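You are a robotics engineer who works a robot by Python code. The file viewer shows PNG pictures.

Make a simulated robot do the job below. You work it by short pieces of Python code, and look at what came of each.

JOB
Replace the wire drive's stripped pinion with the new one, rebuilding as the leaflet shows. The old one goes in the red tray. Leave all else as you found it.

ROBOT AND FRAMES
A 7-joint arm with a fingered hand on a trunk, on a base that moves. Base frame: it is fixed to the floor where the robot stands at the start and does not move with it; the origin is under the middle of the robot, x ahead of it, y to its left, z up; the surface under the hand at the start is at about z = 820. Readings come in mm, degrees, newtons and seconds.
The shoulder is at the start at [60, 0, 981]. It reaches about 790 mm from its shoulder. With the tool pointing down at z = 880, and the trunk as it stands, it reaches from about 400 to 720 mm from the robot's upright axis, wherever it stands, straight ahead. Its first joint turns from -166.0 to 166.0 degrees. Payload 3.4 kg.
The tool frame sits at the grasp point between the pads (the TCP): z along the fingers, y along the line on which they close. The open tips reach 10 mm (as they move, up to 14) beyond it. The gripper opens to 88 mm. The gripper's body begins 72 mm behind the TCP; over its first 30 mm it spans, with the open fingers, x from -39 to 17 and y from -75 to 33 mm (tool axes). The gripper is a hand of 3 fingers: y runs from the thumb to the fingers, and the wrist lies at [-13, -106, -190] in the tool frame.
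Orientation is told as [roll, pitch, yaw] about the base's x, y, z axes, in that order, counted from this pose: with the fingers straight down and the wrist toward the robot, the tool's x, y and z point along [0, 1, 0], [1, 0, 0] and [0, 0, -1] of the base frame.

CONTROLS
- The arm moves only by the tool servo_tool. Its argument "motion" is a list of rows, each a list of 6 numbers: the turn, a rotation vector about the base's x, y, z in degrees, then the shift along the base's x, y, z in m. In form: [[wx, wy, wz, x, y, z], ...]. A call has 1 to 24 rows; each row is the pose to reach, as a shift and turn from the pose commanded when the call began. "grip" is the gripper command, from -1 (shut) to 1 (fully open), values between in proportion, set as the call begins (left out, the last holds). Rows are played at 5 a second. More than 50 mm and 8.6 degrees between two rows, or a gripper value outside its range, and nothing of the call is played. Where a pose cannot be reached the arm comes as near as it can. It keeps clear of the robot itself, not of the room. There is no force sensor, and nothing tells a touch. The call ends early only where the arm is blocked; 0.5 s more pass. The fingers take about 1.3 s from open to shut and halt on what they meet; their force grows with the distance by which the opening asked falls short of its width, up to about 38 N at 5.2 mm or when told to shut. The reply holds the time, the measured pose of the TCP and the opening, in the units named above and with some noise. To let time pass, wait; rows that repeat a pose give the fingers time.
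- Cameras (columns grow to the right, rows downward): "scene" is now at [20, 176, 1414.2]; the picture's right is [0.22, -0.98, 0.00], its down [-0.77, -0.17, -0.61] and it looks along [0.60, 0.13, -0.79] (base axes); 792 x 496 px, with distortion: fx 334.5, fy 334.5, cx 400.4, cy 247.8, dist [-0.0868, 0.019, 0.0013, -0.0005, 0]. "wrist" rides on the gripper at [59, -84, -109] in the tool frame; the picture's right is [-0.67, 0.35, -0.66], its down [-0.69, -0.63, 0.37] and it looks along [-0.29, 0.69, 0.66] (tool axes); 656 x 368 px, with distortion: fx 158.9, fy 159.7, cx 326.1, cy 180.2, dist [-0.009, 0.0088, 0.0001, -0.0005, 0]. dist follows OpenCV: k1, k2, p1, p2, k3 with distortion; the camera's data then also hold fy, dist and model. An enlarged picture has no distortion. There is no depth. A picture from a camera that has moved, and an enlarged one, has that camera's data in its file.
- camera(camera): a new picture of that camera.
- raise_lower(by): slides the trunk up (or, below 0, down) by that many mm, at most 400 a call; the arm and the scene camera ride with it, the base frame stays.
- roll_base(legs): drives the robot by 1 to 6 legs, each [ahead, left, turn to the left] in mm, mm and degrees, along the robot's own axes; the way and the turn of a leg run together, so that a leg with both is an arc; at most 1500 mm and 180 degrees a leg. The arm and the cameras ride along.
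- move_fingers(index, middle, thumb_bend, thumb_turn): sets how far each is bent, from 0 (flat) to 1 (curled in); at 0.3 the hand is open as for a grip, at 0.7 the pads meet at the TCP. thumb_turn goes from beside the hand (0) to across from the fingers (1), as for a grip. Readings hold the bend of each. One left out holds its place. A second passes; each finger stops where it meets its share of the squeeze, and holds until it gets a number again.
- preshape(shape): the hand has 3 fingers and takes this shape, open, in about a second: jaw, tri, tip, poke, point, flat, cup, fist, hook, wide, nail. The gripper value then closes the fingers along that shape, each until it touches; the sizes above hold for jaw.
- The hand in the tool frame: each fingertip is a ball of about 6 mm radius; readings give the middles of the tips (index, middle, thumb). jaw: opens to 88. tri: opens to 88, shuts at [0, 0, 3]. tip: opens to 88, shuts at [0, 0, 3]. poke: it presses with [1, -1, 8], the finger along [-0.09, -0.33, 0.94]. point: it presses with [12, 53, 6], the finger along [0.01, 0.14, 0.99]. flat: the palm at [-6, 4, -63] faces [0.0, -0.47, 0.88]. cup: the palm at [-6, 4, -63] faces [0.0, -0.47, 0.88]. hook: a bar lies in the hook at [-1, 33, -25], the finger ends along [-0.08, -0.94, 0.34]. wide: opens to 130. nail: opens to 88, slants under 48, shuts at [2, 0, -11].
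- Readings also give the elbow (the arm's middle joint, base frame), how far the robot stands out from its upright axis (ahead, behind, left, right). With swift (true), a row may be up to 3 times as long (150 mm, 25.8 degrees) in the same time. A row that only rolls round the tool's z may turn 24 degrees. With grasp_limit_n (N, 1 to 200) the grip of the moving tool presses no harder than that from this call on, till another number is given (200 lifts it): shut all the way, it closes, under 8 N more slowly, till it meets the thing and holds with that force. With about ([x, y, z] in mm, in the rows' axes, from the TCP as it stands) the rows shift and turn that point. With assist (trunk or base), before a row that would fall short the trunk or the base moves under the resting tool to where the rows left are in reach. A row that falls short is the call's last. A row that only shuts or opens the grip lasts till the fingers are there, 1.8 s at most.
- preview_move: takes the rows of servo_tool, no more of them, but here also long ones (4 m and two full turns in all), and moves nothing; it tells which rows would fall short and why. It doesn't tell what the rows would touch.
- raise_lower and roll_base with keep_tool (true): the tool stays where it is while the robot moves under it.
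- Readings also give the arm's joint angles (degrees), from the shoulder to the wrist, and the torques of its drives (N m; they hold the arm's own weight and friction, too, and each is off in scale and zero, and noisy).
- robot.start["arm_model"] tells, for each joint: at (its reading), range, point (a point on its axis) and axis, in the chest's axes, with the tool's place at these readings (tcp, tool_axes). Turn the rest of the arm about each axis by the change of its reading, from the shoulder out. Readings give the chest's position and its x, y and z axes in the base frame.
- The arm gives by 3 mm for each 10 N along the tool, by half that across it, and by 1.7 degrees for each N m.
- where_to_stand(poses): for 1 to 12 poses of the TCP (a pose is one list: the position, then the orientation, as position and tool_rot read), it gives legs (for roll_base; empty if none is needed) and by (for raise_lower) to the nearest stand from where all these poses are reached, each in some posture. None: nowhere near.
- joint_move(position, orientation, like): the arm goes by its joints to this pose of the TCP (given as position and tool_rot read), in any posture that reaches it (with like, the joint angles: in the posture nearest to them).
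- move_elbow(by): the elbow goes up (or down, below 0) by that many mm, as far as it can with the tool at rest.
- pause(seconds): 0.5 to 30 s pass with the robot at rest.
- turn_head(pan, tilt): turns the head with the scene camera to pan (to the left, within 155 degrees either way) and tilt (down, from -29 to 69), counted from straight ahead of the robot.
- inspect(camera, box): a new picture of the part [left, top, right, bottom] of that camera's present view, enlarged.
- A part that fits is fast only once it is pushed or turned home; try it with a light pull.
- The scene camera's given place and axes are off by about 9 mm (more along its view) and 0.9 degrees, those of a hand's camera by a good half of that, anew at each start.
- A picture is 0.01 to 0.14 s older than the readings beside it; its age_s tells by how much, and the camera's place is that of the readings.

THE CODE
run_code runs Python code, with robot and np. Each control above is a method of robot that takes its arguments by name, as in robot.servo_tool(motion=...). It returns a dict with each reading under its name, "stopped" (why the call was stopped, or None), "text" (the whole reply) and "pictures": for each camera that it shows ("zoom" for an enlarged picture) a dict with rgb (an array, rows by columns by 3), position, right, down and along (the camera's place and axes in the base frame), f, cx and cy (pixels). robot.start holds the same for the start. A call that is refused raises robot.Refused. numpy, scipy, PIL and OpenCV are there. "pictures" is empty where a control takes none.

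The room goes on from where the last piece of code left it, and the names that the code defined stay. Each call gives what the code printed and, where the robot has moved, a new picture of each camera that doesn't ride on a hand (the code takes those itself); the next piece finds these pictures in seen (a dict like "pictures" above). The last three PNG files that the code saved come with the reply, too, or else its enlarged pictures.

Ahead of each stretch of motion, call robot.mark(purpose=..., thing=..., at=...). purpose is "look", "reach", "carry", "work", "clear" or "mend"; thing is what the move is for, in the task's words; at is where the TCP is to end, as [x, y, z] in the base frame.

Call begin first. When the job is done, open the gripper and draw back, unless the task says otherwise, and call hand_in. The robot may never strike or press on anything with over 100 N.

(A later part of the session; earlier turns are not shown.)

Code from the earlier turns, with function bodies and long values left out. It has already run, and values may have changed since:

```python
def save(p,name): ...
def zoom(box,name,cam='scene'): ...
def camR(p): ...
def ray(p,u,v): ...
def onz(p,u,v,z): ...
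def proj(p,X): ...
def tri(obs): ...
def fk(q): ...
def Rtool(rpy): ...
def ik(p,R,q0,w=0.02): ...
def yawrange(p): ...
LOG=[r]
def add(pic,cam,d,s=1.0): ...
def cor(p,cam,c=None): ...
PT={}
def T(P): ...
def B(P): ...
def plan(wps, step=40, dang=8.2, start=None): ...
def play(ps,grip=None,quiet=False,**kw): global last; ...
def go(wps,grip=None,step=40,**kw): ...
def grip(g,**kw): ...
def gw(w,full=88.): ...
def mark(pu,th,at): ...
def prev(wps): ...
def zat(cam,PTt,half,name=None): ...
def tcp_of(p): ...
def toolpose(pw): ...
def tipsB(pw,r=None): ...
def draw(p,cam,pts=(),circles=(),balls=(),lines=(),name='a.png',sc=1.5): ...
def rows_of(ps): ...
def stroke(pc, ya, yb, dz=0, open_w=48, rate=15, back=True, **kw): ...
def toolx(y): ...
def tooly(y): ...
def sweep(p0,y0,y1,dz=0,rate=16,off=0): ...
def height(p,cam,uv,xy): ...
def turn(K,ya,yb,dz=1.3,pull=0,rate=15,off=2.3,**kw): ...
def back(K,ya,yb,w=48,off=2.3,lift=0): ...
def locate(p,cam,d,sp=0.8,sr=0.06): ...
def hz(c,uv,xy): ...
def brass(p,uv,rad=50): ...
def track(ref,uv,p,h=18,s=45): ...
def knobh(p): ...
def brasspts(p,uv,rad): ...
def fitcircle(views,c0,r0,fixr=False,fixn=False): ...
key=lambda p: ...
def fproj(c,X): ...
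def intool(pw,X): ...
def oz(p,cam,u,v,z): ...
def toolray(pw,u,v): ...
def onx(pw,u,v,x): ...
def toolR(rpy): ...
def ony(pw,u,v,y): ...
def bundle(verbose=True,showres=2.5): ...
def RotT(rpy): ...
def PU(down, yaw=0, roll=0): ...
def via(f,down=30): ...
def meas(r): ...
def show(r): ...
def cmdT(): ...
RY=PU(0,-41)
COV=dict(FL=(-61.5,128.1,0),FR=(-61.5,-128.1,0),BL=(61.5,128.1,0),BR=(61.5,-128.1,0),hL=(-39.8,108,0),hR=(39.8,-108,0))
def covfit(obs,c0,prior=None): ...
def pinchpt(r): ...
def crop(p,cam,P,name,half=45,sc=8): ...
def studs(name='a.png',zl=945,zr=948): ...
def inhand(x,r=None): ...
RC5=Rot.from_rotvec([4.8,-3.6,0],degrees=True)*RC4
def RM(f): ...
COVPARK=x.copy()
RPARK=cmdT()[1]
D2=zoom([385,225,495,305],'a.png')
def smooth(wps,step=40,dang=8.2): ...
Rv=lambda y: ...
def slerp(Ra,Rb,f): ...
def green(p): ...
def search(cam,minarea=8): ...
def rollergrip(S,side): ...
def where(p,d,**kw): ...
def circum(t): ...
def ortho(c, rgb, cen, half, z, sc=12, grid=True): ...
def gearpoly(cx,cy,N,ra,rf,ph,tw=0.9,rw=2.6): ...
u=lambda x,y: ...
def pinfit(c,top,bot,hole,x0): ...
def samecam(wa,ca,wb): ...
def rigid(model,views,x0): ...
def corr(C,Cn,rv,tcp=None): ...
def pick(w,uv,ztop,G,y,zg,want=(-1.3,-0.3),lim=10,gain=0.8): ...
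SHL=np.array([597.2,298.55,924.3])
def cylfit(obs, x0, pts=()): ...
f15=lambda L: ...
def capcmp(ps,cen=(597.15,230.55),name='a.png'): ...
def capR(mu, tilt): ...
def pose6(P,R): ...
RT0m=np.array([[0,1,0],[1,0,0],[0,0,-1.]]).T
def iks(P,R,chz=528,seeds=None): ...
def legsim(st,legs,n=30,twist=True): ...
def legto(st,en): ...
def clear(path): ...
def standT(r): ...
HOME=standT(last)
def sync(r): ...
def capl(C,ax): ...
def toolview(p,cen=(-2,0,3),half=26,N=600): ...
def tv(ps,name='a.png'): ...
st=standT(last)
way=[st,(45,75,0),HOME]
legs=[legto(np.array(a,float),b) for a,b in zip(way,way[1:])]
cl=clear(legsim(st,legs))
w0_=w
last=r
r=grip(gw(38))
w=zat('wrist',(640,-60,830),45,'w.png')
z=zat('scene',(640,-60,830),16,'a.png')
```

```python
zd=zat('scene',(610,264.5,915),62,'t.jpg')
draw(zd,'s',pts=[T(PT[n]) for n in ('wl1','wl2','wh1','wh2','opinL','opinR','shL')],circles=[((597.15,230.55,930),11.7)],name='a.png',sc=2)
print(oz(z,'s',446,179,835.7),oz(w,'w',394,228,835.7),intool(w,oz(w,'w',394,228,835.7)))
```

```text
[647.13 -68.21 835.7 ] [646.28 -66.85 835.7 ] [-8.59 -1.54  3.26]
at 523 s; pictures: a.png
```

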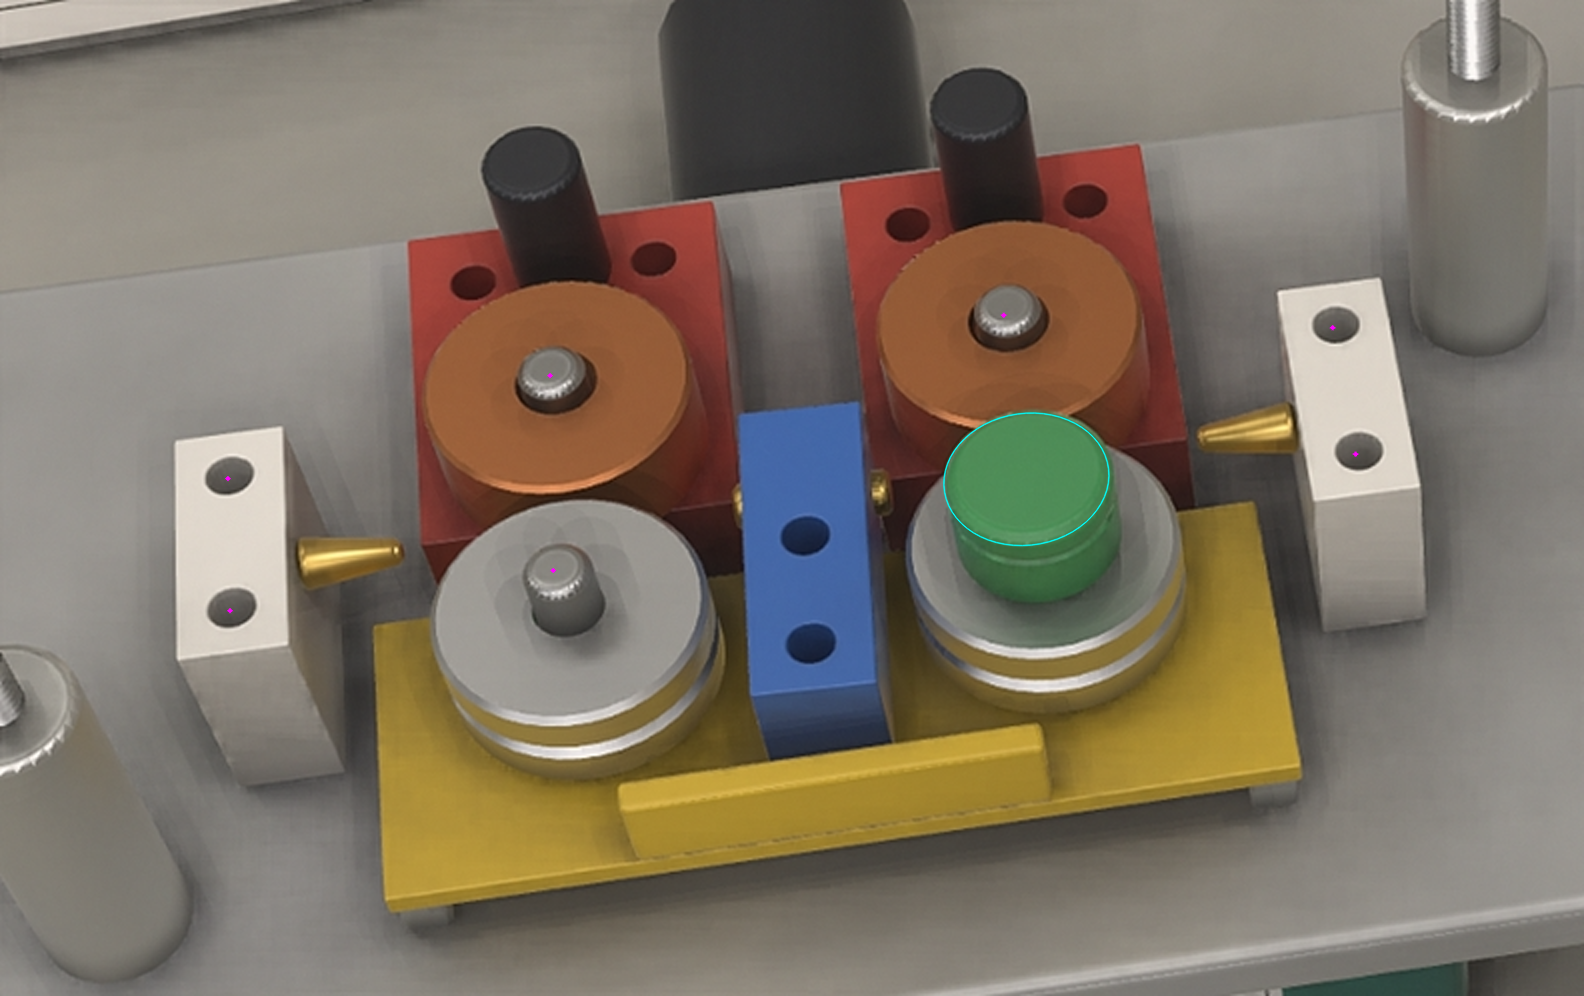

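```python
y=55
G2=np.array([640,-60,832.2])-7.2*np.array(toolx(y))-1.2*np.array(tooly(y));print(G2)
mark('reach','green cap',G2)
r=go([((G2[0],G2[1],838),y,8),(G2,y,3.2)])
r=grip(-1,grasp_limit_n=6)
WB=zat('wrist',(G2[0],G2[1],830),36,'w.png');print(tcp_of(WB))
z=zat('scene',(646,-68,830),16,'a.png')
```

```text
[645.21 -65.11 832.2 ]
t524.3 pos [644.95 -66.03 833.3 ] | d [-0.26 -0.92  1.1 ] drot [0.14 0.02 0.1 ] | w 39.1 q [100.2, 62.8, 81.1, 108.4, -30.9, 53.9, -66.3] stop None
t525.9 pos [644.77 -66.16 833.2 ] | d [-0.44 -1.05  1.  ] drot [0.14 0.02 0.1 ] | w 20.4 q [100.2, 62.8, 81.1, 108.4, -30.9, 53.9, -66.4] stop None
 tips [[5.0, 14.5, 3.4], [-8.9, 15.9, 2.5], [-0.1, -16.9, 2.0]] bend [0.63, 0.61, 0.6, 1.0]
(array([644.3 , -65.75, 830.68]), array([-0.  , -0.13, 55.18]))
at 526 s; pictures: scene, w.png, a.png
```

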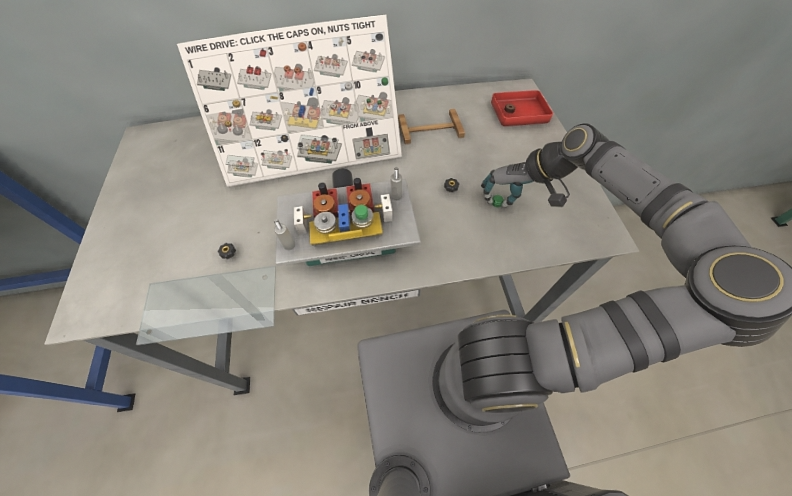

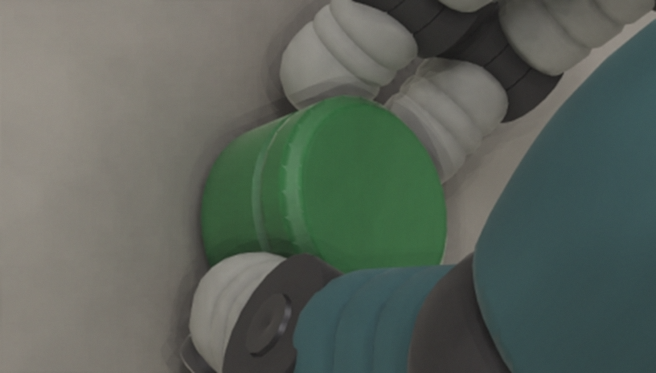

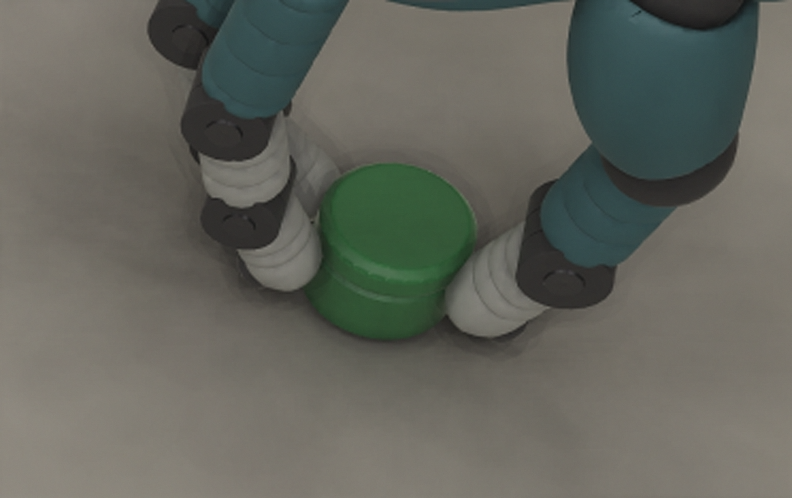

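```python
y=90
K=SHL+2.0*np.array(toolx(y))+0.3*np.array(tooly(y))
mark('carry','green cap',(K[0],K[1],928))
r=go([((G2[0],G2[1],848),55,8),((638,-30,915),60,33),((605,130,990),78,38),((596,280,980),89,38),((K[0],K[1],958),y,16),((K[0],K[1],943.5),y,7.5)])
print(r['fingertips'],T(r['elbow']))
w=zat('wrist',(605,300,925),75,'w.png');print(tcp_of(w))
w4=zat('wrist',(597,299,935),32,'b.png')
z=zat('scene',(597,298.5,932),20,'a.png')
c=cor(w,'w')
for n in ('shL','opinL','wl1','wl2','bl1x','bl2x'): print(n,proj(c,PT[n]))
```

```text
t530.0 pos [596.26 299.69 942.  ] | d [ 1.06  0.84 -1.5 ] drot [-0.3  0.  -0.1] | w 18.3 q [60.2, 40.4, 97.5, 114.1, -13.1, 49.1, -50.1] stop None
[[5.0, 12.6, 2.8], [-8.5, 14.9, 2.7], [-0.3, -15.6, 2.3]] [ 406.5   -39.21 1182.6 ]
(array([596.41, 298.8 , 942.33]), array([-0.02,  0.33, 90.02]))
shL [[303.39 172.5 ]]
opinL [[394.21 275.23]]
wl1 [[369.73  70.99]]
wl2 [[420.83 122.14]]
bl1x [[167.48 263.45]]
bl2x [[232.   318.08]]
at 530 s; pictures: scene, w.png, b.png, a.png
```

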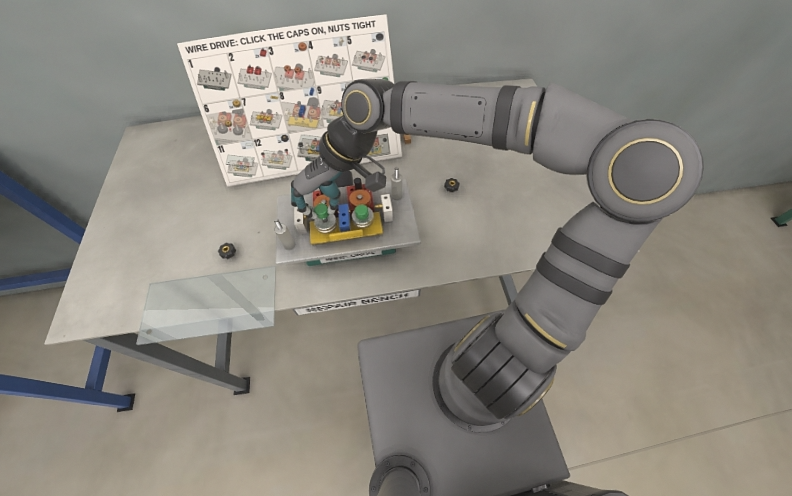

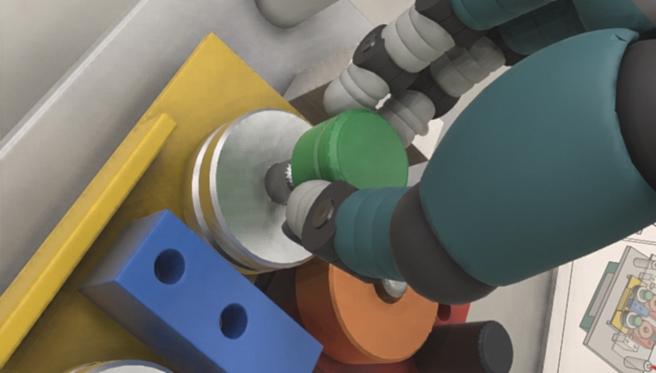

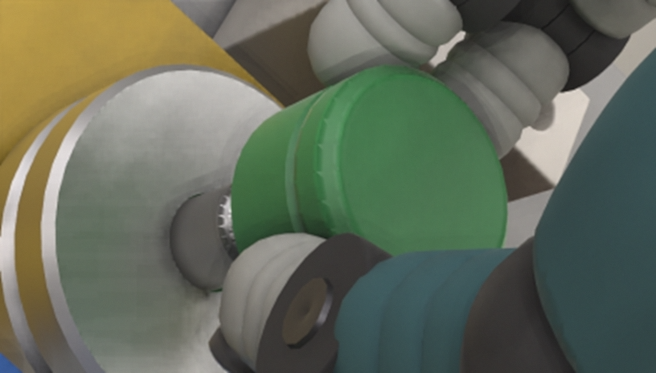

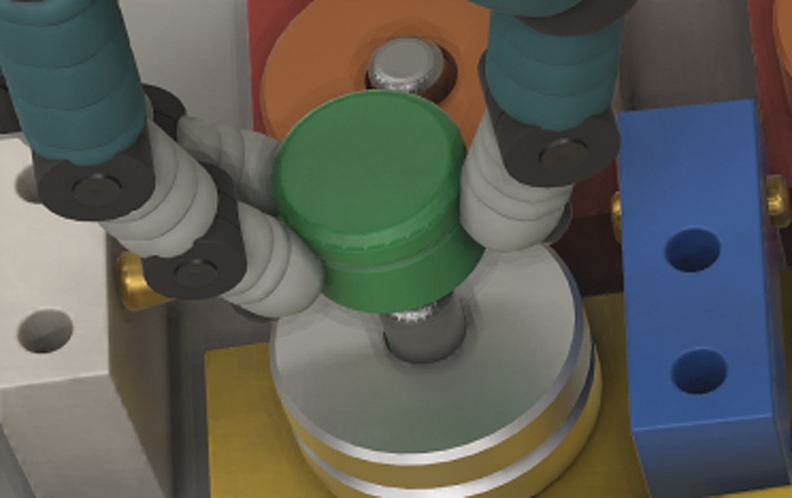

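```python
cs=cor(z,'s')
print(oz(z,'s',699,371,918.2),oz(z,'s',692.5,249.5,918.2),oz(z,'s',45,331,914.5),T(PT['wl1']),oz(z,'s',406,62,916.9),T(PT['opinL']))
PT['bl1x']=B(oz(z,'s',699,371,918.2));PT['bl2x']=B(oz(z,'s',692.5,249.5,918.2))
t,cw=where(w,{'bl1x':(169,266),'bl2x':(233,320.5),(597.2,298.55,915.2):(281,182)},sp=1.5,sr=0.1)
c4=samecam(w,cw,w4)
for rt,rb in ((11.7,11.5),(11.7,11.2)):
    x,n,f_=cylfit([(cs,[(325,298),(350,309),(385,312),(425,304),(455,287),(478,260)],-16.2,rb),(cs,[(274,185),(284,140),(320,105),(370,90),(420,96),(452,122),(466,155)],-1.5,rt),(c4,[(232,200),(236,165),(250,135),(234,235)],-16.2,rb),(c4,[(392,66),(432,75),(470,107),(498,158),(507,215)],-1.5,rt)],[597,298,945])
    print(x,x[:3]-16.2*n,np.sqrt(np.mean(f_**2)))
draw(z,'s',circles=[((597.2,298.55,t[2]+1.7),11.7),((597.2,298.55,t[2]-13),11.4)],name='a.png')
```

```text
[582.55 264.23 918.2 ] [601.54 263.43 918.2 ] [605.89 346.2  914.5 ] [605.5  346.42 914.53] [639.48 298.06 916.9 ] [638.46 298.32 916.89]
 locate [ 0.17 -0.63 -1.22 -0.01 -0.01 -0.01] [-0.16  0.31 -0.52  0.15  0.82 -0.62]
 TCP by picture [595.74 298.42 943.48]
[599.66 298.71 947.91   1.56  -0.14] [599.7  299.15 931.72] 0.13607183641364376
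[599.33 298.59 947.98   1.99  -0.5 ] [599.48 299.15 931.79] 0.1623303783127005
at 530 s; pictures: a.png
```

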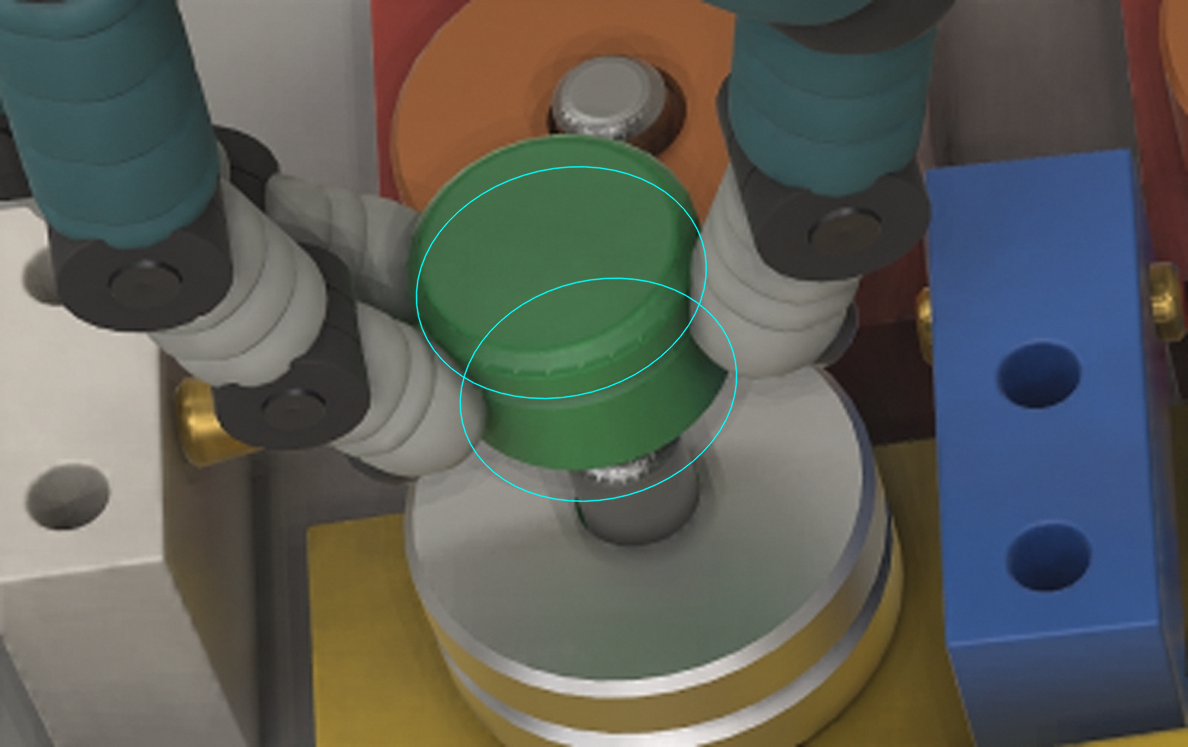

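```python
p1=cmdT()[0]+np.array([-2.3,-0.6,-6.2]);print(p1)
r=go([(p1,90,3.4)])
print(r['fingertips'])
w4=zat('wrist',(597,299,930),32,'b.png');print(tcp_of(w4))
z=zat('scene',(597,298.5,930),20,'t.jpg')
draw(z,'s',circles=[((597.5,298.4,940),11.7),((597.5,298.4,925.3),11.4)],name='a.png')
```

```text
[592.9  298.25 937.3 ]
t530.9 pos [593.82 298.48 937.4 ] | d [0.92 0.23 0.1 ] drot [-0.2  0.  -0.1] | w 18.8 q [60.4, 40.7, 97.1, 115.2, -13.4, 48.0, -50.4] stop None
[[5.0, 12.6, 2.8], [-8.5, 14.9, 2.7], [1.4, -17.0, 2.2]]
(array([594.31, 299.06, 935.97]), array([-0.01,  0.15, 89.99]))
at 531 s; pictures: scene, b.png, a.png
```

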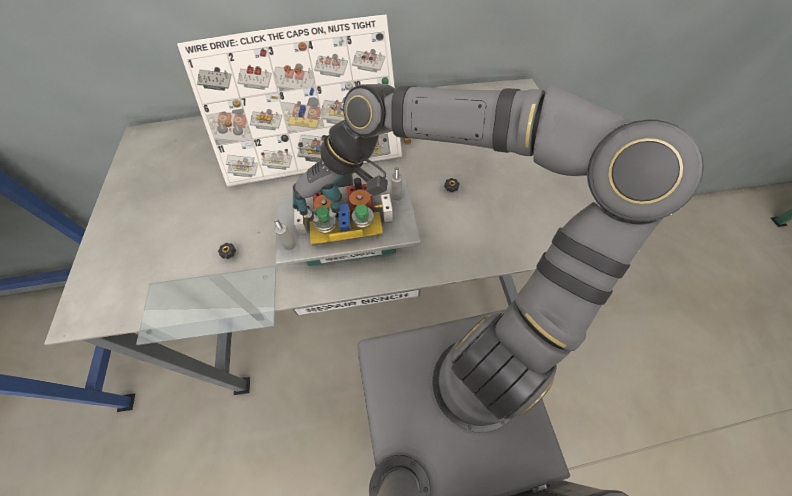

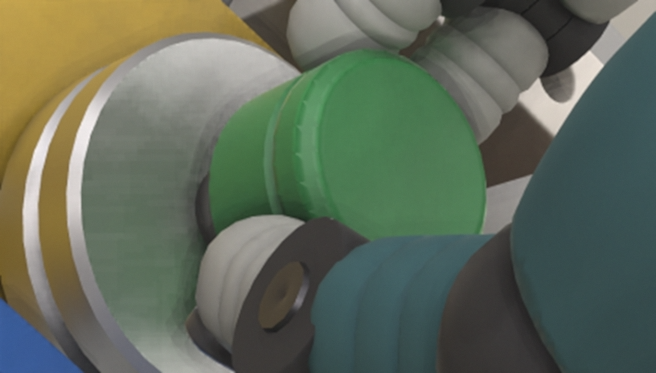

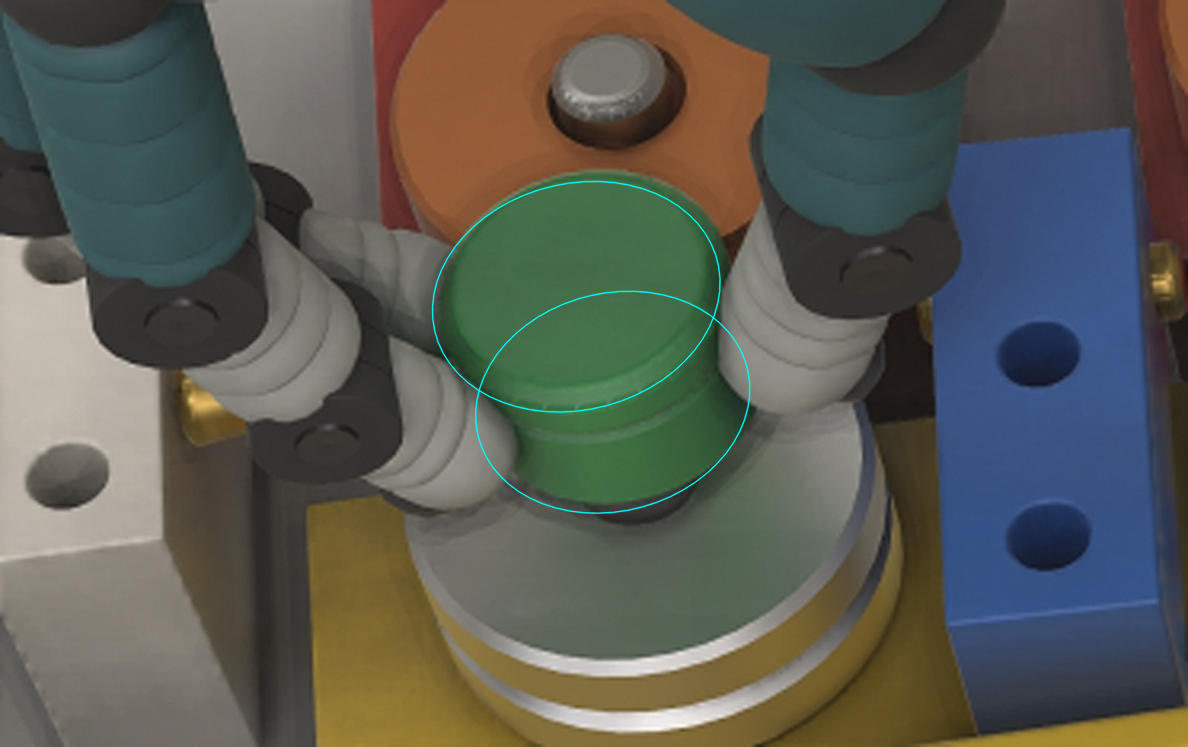

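```python
p1[0]-=0.6
r=go([((p1[0],p1[1],931.8),90,2.8)])
print(r['fingertips'])
z=zat('scene',(597,298.5,930),20,'t.jpg')
draw(z,'s',circles=[((597.5,298.4,930),11.7),((597.5,298.4,915.3),11.4)],name='a.png')
w4=zat('wrist',(597,299,925),32,'b.png');print(tcp_of(w4))
```

```text
t531.6 pos [593.35 297.59 931.2 ] | d [ 1.05 -0.66 -0.6 ] drot [-0.3  0.  -0.1] | w 18.8 q [60.2, 40.8, 96.6, 115.9, -13.6, 47.2, -50.5] stop None
[[5.0, 12.6, 2.8], [-8.5, 14.9, 2.7], [1.4, -17.0, 2.2]]
(array([593.23, 299.2 , 932.43]), array([ 0.05,  0.08, 90.04]))
at 532 s; pictures: scene, a.png, b.png
```

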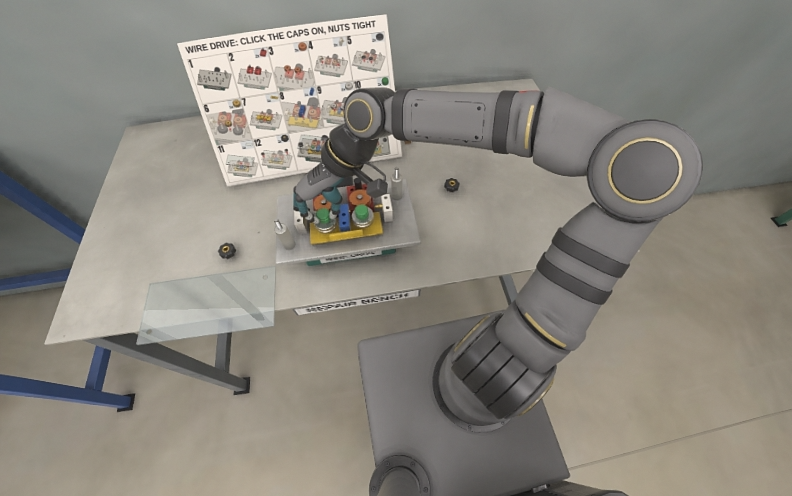

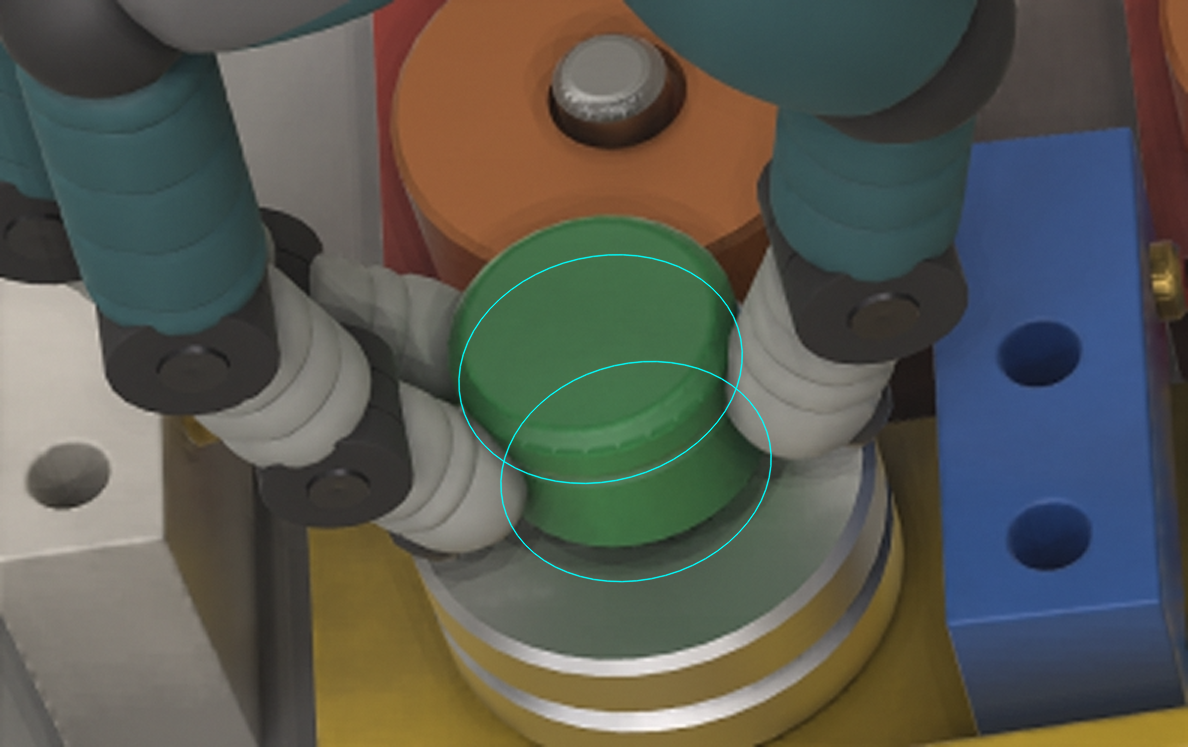

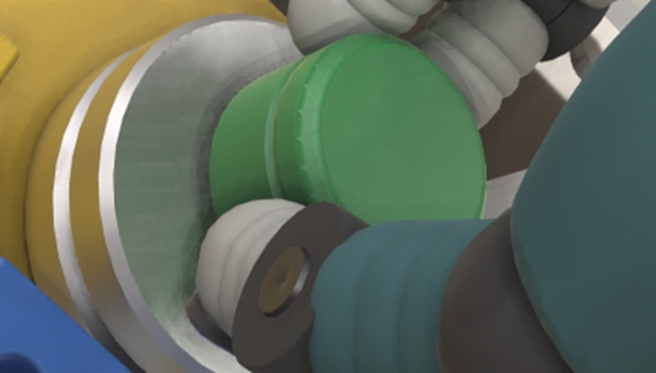

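```python
mark('work','green cap',(p1[0],p1[1],925))
q=(p1[0]+0.6,p1[1])
r=go([((*q,931.3),90,2),((*q,921),90,1.8)],grip=-1,grasp_limit_n=22)
print(r['fingertips'],r['joint torques'])
z1=zat('scene',(597,298.5,930),20,'t.jpg')
capcmp([D2,z,z1],cen=(597.2,298.55))
w4=zat('wrist',(597,299,922),32,'b.png');print(tcp_of(w4))
```

```text
t533.4 pos [591.71 298.34 924.7 ] | d [-1.19  0.09  3.7 ] drot [-0.  -0.2 -0.1] | w 15.8 q [60.1, 41.1, 95.9, 117.0, -14.0, 45.8, -50.8] stop None
[[5.3, 9.9, 2.4], [-10.8, 13.8, 2.9], [2.2, -13.9, 2.3]] [0.64, -4.22, 0.46, -1.94, -0.86, 0.42, -0.06]
(array([592.08, 299.68, 924.38]), array([-0.11,  0.01, 89.87]))
at 533 s; pictures: scene, a.png, b.png
```

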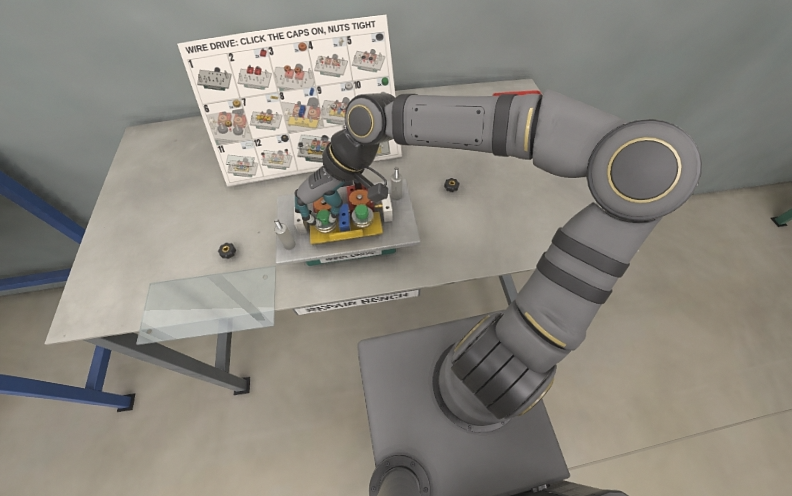

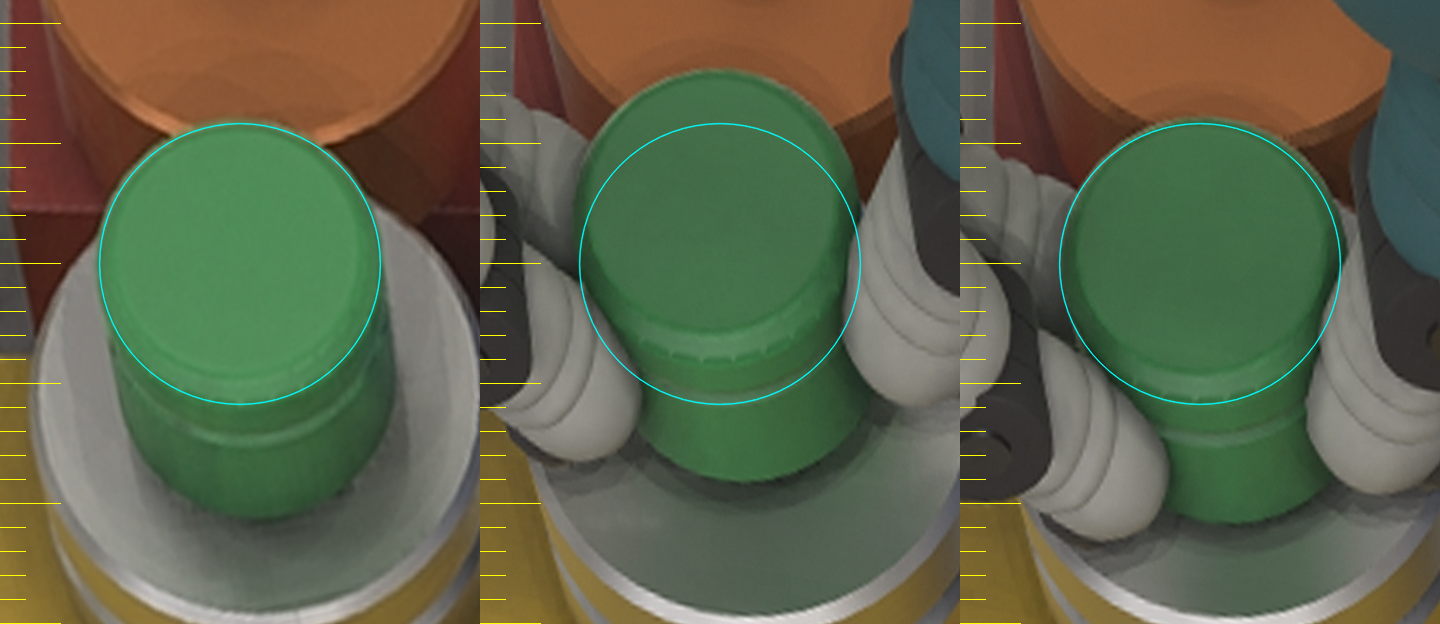

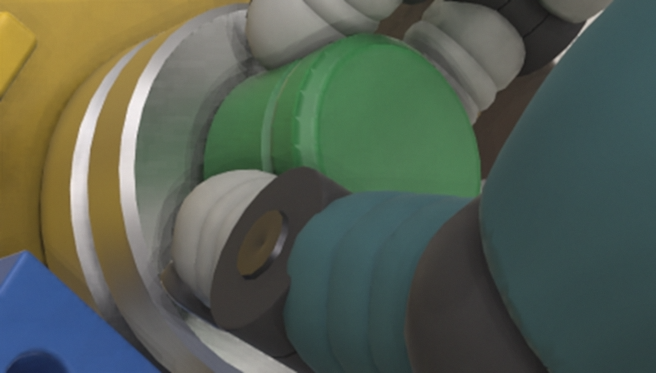

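```python
r=go([((*q,923),90,1),((*q,924.5),90,0.75),((*q,929),90,1.5)],grip=-1,grasp_limit_n=2.5)
print(r['fingertips'],r['joint torques'])
z2=zat('scene',(597,298.5,930),20,'t.jpg')
capcmp([D2,z1,z2],cen=(597.2,298.55))
zR=zat('scene',(597,230.5,930),20,'t.jpg')
capcmp([D2,zR],name='b.png')
```

```text
t535.0 pos [593.2  299.19 928.4 ] | d [ 0.3   0.94 -0.6 ] drot [-0.2 -0.1 -0.1] | w 16.3 q [60.0, 41.0, 96.0, 116.3, -13.8, 46.7, -50.6] stop None
[[5.1, 13.2, 3.5], [-8.2, 16.0, 2.8], [-0.6, -16.3, 2.7]] [1.05, -4.83, 3.76, -6.19, -0.15, -0.88, 0.03]
at 535 s; pictures: scene, a.png, b.png
```

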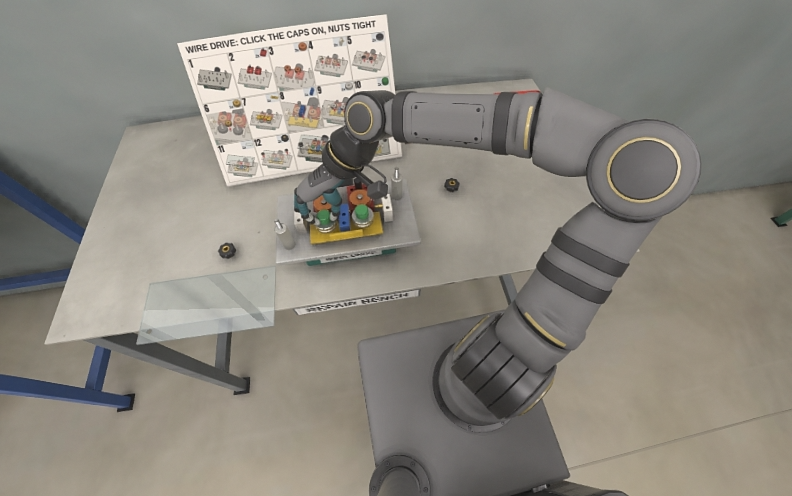

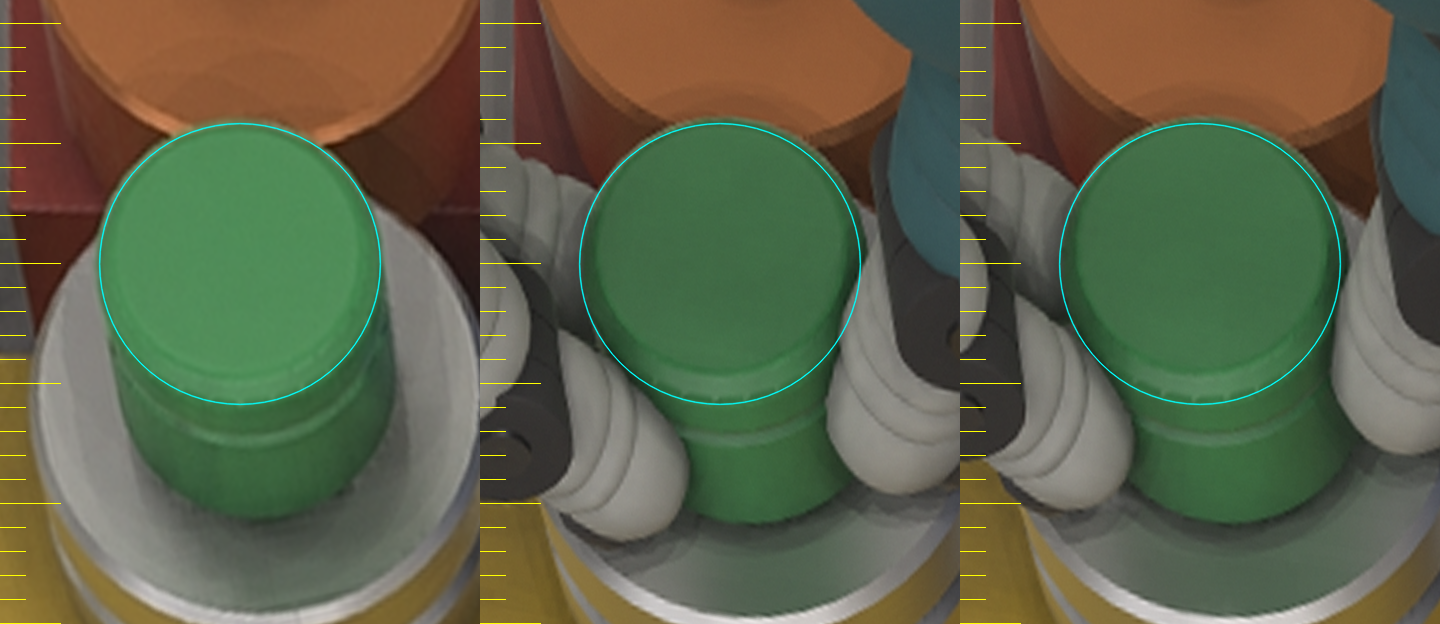

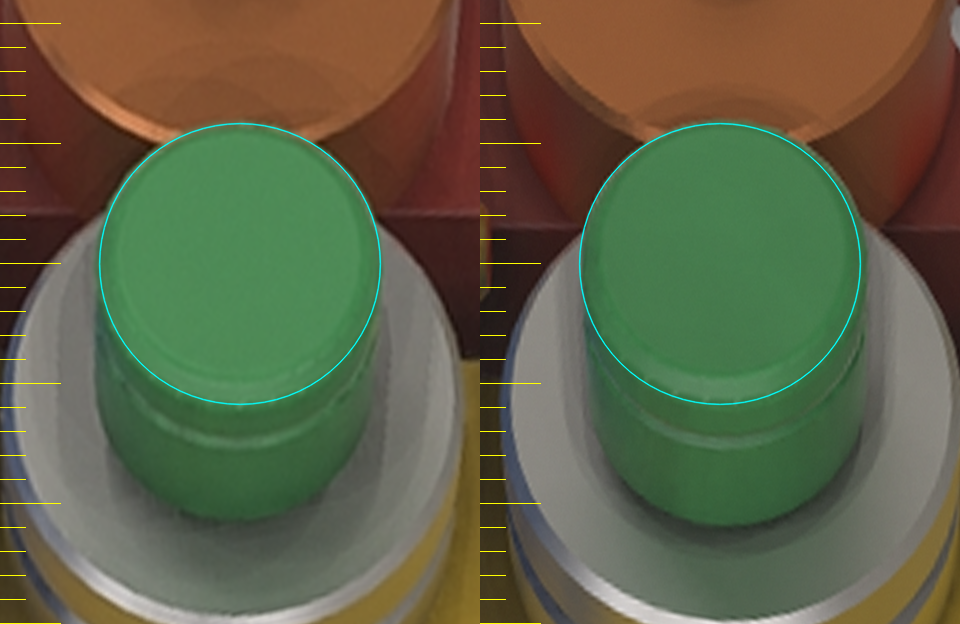

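```python
print(COV,COVPARK,RPARK.as_euler('xyz',degrees=True),RC5.as_euler('xyz',degrees=True))
for n,R in (('RPARK',RPARK),('RC5',RC5),('RY',RY)): print(n,np.round((R.as_matrix()@RT0m).T,2).tolist())
zc=zoom([125,250,295,356],'a.png')
for i,l in enumerate(LOG):
    if 40<i<70:
        p,R=meas(l);print(i,l['clock'],p,np.round((R.as_matrix()@RT0m).T[[1,2]],2).tolist(),l['width'],l['fingertips'],l['joint angles'])
```

```text
{'FL': (-61.5, 128.1, 0), 'FR': (-61.5, -128.1, 0), 'BL': (61.5, 128.1, 0), 'BR': (61.5, -128.1, 0), 'hL': (-39.8, 108, 0), 'hR': (39.8, -108, 0)} [510.27 546.1  825.07  -0.46   1.01  -0.96] [-39.18  78.28  96.69] [-56.7   63.62  80.68]
RPARK [[-0.7, -0.7, -0.13], [-0.02, 0.2, -0.98], [0.72, -0.68, -0.16]]
RC5 [[-0.66, -0.65, -0.37], [0.07, 0.44, -0.9], [0.75, -0.62, -0.24]]
RY [[-0.66, -0.75, -0.0], [-0.0, 0.0, -1.0], [0.75, -0.66, -0.0]]
41 128.8 [611.11 510.07 928.5 ] [[0.85, 0.53, -0.0], [0.0, -0.0, -1.0]] 52.3 [[5.0, 32.4, 4.4], [-9.6, 31.9, 3.4], [-0.2, -32.7, 2.2]] [-99.5, 36.3, -58.3, 88.2, 26.8, 36.7, 7.8]
42 131.4 [616.08 264.2  980.3 ] [[1.0, 0.0, 0.0], [0.0, 0.0, -1.0]] 86.7 [[5.4, 46.3, 2.9], [-9.5, 49.2, 3.1], [-0.2, -49.6, 0.4]] [-149.0, 27.8, -123.0, 122.3, 8.9, 40.1, 24.6]
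43 135.0 [614.71 265.19 925.1 ] [[1.0, 0.0, 0.0], [0.0, -0.0, -1.0]] 129.7 [[8.1, 74.1, -13.6], [-9.9, 78.7, -5.9], [0.0, -71.0, -14.5]] [-143.4, 26.8, -113.7, 129.1, 9.1, 30.1, 27.8]
44 136.8 [607.84 265.7  934.8 ] [[1.0, -0.0, -0.08], [-0.08, -0.0, -1.0]] 134.5 [[9.2, 78.2, -18.6], [-8.3, 85.0, -12.0], [0.0, -71.0, -14.5]] [-144.5, 23.1, -115.5, 125.6, 7.2, 36.7, 27.7]
45 140.6 [608.71 265.33 947.8 ] [[1.0, 0.0, -0.08], [-0.08, -0.0, -1.0]] 128.1 [[8.9, 80.4, -19.3], [-9.1, 84.7, -10.8], [-12.6, -60.8, -6.2]] [-145.7, 23.8, -117.9, 123.6, 7.9, 39.5, 26.2]
46 142.5 [612.19 271.37 933.5 ] [[0.99, -0.1, -0.05], [-0.05, 0.0, -1.0]] 131.0 [[8.4, 80.5, -19.6], [-9.1, 84.7, -10.8], [-14.9, -63.3, -6.7]] [-142.5, 23.7, -110.9, 124.8, 0.7, 36.8, 40.4]
47 143.6 [603.99 269.43 957.2 ] [[1.0, 0.07, -0.03], [-0.03, -0.0, -1.0]] 131.0 [[8.4, 80.5, -19.6], [-9.1, 84.7, -10.8], [-14.9, -63.3, -6.7]] [-153.9, 25.0, -124.6, 125.9, 7.3, 36.8, 23.8]
48 144.7 [604.01 269.33 957.  ] [[1.0, 0.07, -0.03], [-0.03, -0.0, -1.0]] 99.8 [[4.5, 55.1, -1.5], [-8.6, 55.6, 0.5], [2.3, -56.2, -2.3]] [-153.9, 25.0, -124.6, 125.9, 7.3, 36.8, 23.8]
49 148.0 [607.17 269.85 936.5 ] [[1.0, 0.07, -0.03], [-0.03, -0.0, -1.0]] 123.8 [[9.1, 79.9, -18.6], [-8.6, 86.4, -13.4], [0.5, -56.9, -1.9]] [-146.5, 26.5, -117.4, 127.9, 12.9, 33.3, 20.3]
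50 150.4 [607.76 269.94 945.  ] [[1.0, 0.07, -0.03], [-0.03, -0.0, -1.0]] 118.1 [[7.9, 76.1, -14.8], [-9.7, 66.0, 1.7], [-0.3, -56.2, -1.9]] [-147.2, 26.8, -118.8, 127.0, 13.1, 34.5, 19.5]
51 152.0 [605.26 269.74 980.2 ] [[1.0, 0.07, -0.02], [-0.02, -0.0, -1.0]] 116.1 [[8.4, 73.5, -13.2], [-9.2, 55.5, 4.9], [-0.1, -56.5, -1.8]] [-150.3, 29.5, -124.6, 123.2, 14.6, 41.1, 16.9]
52 159.3 [562.04 265.78 999.7 ] [[-0.96, 0.09, -0.25], [0.25, 0.0, -0.97]] 25.3 [[4.9, 24.0, 3.1], [-9.5, 26.0, 2.7], [24.1, 30.8, -32.1]] [-147.0, -21.8, -101.2, 93.9, -3.0, 94.7, -127.6]
53 160.9 [535.61 263.22 985.6 ] [[-0.64, -0.0, -0.77], [0.77, -0.01, -0.64]] 25.7 [[5.0, 25.0, 3.0], [-9.5, 26.0, 2.7], [24.1, 30.8, -32.1]] [-102.8, -25.7, -41.0, 123.6, -29.9, 72.6, -107.8]
54 166.8 [544.3  222.08 940.2 ] [[0.0, -0.0, -1.0], [0.75, -0.66, 0.0]] 14.8 [[4.7, 13.4, 2.5], [-8.3, 10.8, 1.4], [0.3, -14.0, 3.4]] [-91.7, 5.8, -24.6, 128.7, -49.3, 74.9, -45.9]
55 169.3 [544.05 215.46 938.4 ] [[-0.01, 0.0, -1.0], [0.76, -0.65, -0.01]] 13.9 [[4.7, 13.4, 2.5], [-9.9, 16.7, 4.5], [0.3, -14.0, 3.4]] [-90.8, 4.3, -24.1, 130.4, -50.0, 74.1, -46.3]
56 172.0 [557.6  211.27 939.4 ] [[-0.16, 0.13, -0.98], [0.74, -0.64, -0.21]] 15.3 [[4.7, 13.4, 2.5], [-8.5, 13.7, 2.0], [0.3, -14.0, 3.4]] [-86.6, -2.2, -26.8, 128.9, -44.4, 69.4, -57.1]
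57 173.0 [565.73 206.1  941.1 ] [[-0.16, 0.13, -0.98], [0.74, -0.64, -0.21]] 15.3 [[4.7, 13.4, 2.5], [-8.5, 13.7, 2.0], [0.3, -14.0, 3.4]] [-85.6, -2.6, -27.6, 129.0, -45.3, 68.6, -58.3]
58 173.8 [565.24 204.1  945.4 ] [[-0.01, 0.0, -1.0], [0.76, -0.65, -0.01]] 15.4 [[4.3, 14.3, 3.3], [-8.5, 13.7, 2.0], [0.3, -14.0, 3.4]] [-87.1, 3.3, -25.0, 130.0, -52.6, 72.9, -48.8]
59 175.0 [565.35 204.01 945.4 ] [[-0.01, 0.0, -1.0], [0.76, -0.65, -0.01]] 0.0 [[4.3, 4.0, 2.7], [-8.9, 6.4, 2.6], [-0.4, -5.2, 1.3]] [-87.1, 3.3, -25.0, 130.0, -52.6, 72.9, -48.8]
60 176.1 [566.22 205.57 953.5 ] [[-0.01, 0.0, -1.0], [0.76, -0.65, -0.01]] 0.0 [[4.3, 4.0, 2.7], [-9.0, 6.0, 3.6], [-1.5, -5.7, 2.2]] [-87.0, 2.1, -24.8, 129.2, -52.5, 74.2, -50.1]
61 177.1 [566.28 205.18 953.4 ] [[0.11, 0.1, -0.99], [0.76, -0.65, 0.02]] 0.0 [[5.0, 3.2, 2.7], [-9.4, 6.8, 3.4], [-2.2, -4.6, 1.8]] [-87.6, -0.5, -23.9, 132.9, -57.8, 72.2, -39.8]
62 177.9 [567.31 203.82 954.  ] [[0.11, 0.1, -0.99], [0.76, -0.65, 0.02]] 0.0 [[5.0, 3.2, 2.7], [-9.4, 6.8, 3.4], [-2.2, -4.6, 1.8]] [-87.6, -1.0, -23.8, 133.3, -57.9, 72.5, -39.5]
63 178.7 [565.21 204.9  952.8 ] [[0.2, 0.2, -0.96], [0.76, -0.65, 0.02]] 0.0 [[5.0, 3.2, 2.7], [-10.0, 8.7, 4.3], [-1.7, -4.7, 1.2]] [-87.8, -3.6, -22.7, 136.5, -62.3, 71.0, -30.4]
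64 179.7 [563.42 204.71 955.9 ] [[0.11, 0.27, -0.96], [0.75, -0.65, -0.1]] 0.0 [[5.0, 3.2, 2.7], [-9.5, 7.9, 4.3], [-1.7, -4.7, 1.2]] [-86.9, -8.2, -23.7, 135.3, -58.0, 69.1, -35.9]
65 180.9 [565.52 204.85 956.9 ] [[0.01, 0.36, -0.93], [0.73, -0.64, -0.24]] 0.0 [[5.0, 3.2, 2.7], [-9.5, 7.9, 4.3], [-1.8, -4.1, 1.5]] [-85.8, -12.5, -25.9, 133.7, -52.3, 66.6, -43.3]
66 181.9 [566.76 204.75 956.1 ] [[0.07, 0.44, -0.9], [0.75, -0.62, -0.24]] 0.0 [[5.0, 3.2, 2.7], [-9.5, 7.9, 4.3], [-1.8, -4.1, 1.5]] [-88.1, -16.5, -27.4, 137.2, -57.4, 64.7, -36.5]
67 184.0 [564.45 203.97 983.1 ] [[0.07, 0.44, -0.9], [0.75, -0.62, -0.24]] 0.0 [[5.1, 5.0, 3.3], [-9.2, 4.5, 2.5], [3.2, -5.0, 1.6]] [-87.8, -19.4, -26.1, 134.4, -55.9, 69.0, -40.4]
68 189.0 [458.24 486.32 879.1 ] [[-0.15, 0.13, -0.98], [0.69, -0.69, -0.2]] 0.0 [[4.3, 2.8, 3.1], [-7.7, 6.5, 2.6], [-0.8, -5.7, 1.7]] [-89.9, 58.2, -13.0, 51.5, -21.4, 97.0, -52.8]
69 191.4 [458.9  486.63 821.8 ] [[-0.03, 0.2, -0.98], [0.72, -0.68, -0.16]] 0.0 [[4.3, 2.8, 3.1], [-7.9, 5.0, 2.4], [0.3, -5.5, 2.4]] [-93.3, 61.3, -14.5, 58.8, -24.3, 85.8, -41.7]
at 535 s; pictures: a.png
```

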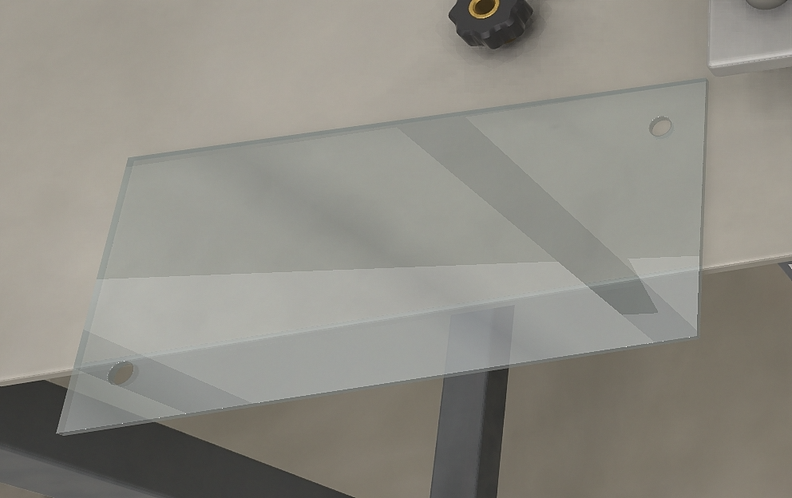

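```python
def ona(c,uv,a):
    o,d=ray(c,*uv);o=T(o);d=T(d);return o+d*(a-o[0])/d[0]
cs=cor(z,'s');tcp=np.array([593.3,298.4,931.6])
for n,uv,a in (('DIP',(338,487),581.5),('PIP',(195,366),578.5),('tip',(462,487),588.3),('thumbIP',(884,311),585.5),('thumbtip',(792,392),592)):
    P=ona(cs,(uv[0]/1.5,uv[1]/1.5),a)-tcp;print(n,'y',round(P[1],1),'z',round(-P[2],1))
c=cor(zc,'s')
XC=covfit([(c,'FL',(57,432)),(c,'FR',(697,335)),(c,'BL',(129,158)),(c,'BR',(708,80)),(c,'hL',(120.5,372)),(c,'hR',(661,126))],[510,546,823.5])
for n,uv in (('FL',(57,432)),('FR',(697,335)),('BL',(129,158)),('BR',(708,80)),('hL',(120.5,372)),('hR',(661,126))): print(n,oz(zc,'s',*uv,823.5))
print('edge',oz(zc,'s',20,382,819.5),oz(zc,'s',770,258,819.5),oz(zc,'s',400,308,819.5))
```

```text
DIP y 19.8 z -8.4
PIP y 25.8 z -30.4
tip y 12.1 z 3.0
thumbIP y -25.7 z -16.1
thumbtip y -15.6 z 1.4
cover [511.04 545.82 824.18   0.15   0.23  -0.85] res [-0.7  -0.19  0.35  0.22  0.13  0.25 -0.46 -0.98  0.65 -0.19  0.01  0.89]
  holes [472.86 654.4  824.63] [549.22 437.23 823.73]
FL [451.81 675.5  823.5 ]
FR [447.98 418.99 823.5 ]
BL [575.04 673.66 823.5 ]
BR [570.11 416.62 823.5 ]
hL [473.29 655.48 823.5 ]
hR [549.81 437.34 823.5 ]
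edge [477.77 699.01 819.5 ] [478.88 389.68 819.5 ] [483.42 546.25 819.5 ]
at 535 s; pictures: none, as the robot has not moved
```

```python
R0=PU(0,0);print(np.round((R0.as_matrix()@RT0m).T,2))
wpsA=[((594,300,955),90),((590,340,1000),115),((560,450,1005),165),((490,535,950),PU(55,0)),((425,546,870),PU(12,0)),((425,546,822),R0),((465.5,545.5,821.5),R0)]
wpsB=[((465,545,900),R0),((480,500,1000),R0),((573,263,1000),R0),((573,263,950),R0),((530,263,950),R0)]
prev(wpsA)
prev(wpsA+wpsB)
for dn in (-12,15):
    prev(wpsA+[(p_,PU(dn,0)) for p_,_ in wpsB])
```

```text
[[-0. -1. -0.]
 [-0.  0. -1.]
 [ 1.  0. -0.]]
every row is in reach
fingertips at the last pose, as now bent (base frame): [[549.0, 459.0, 808.0], [551.0, 472.0, 805.0], [550.0, 464.0, 837.0]]
would fall short: row 11, 12 (row 11: joint 4 at its end (1 is at the shoulder); short by 13.0 mm and 0.0 degrees; the last pose is in reach with the trunk moved by -50.0 mm; with assist the robot looks for a place from which the rows are in reach)
fingertips at the last pose, as now bent (base frame): [[568.0, 169.0, 936.0], [570.0, 183.0, 933.0], [569.0, 174.0, 965.0]]
would fall short: row 10, 11, 12 (row 10: joint 4 at its end (1 is at the shoulder); short by 15.0 mm and 0.0 degrees; the last pose is in reach with the trunk moved by -100.0 mm; with assist the robot looks for a place from which the rows are in reach)
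fingertips at the last pose, as now bent (base frame): [[570.0, 169.0, 937.0], [573.0, 183.0, 934.0], [565.0, 175.0, 965.0]]
every row is in reach
fingertips at the last pose, as now bent (base frame): [[564.0, 170.0, 936.0], [566.0, 184.0, 933.0], [573.0, 174.0, 964.0]]
at 535 s; pictures: scene
```

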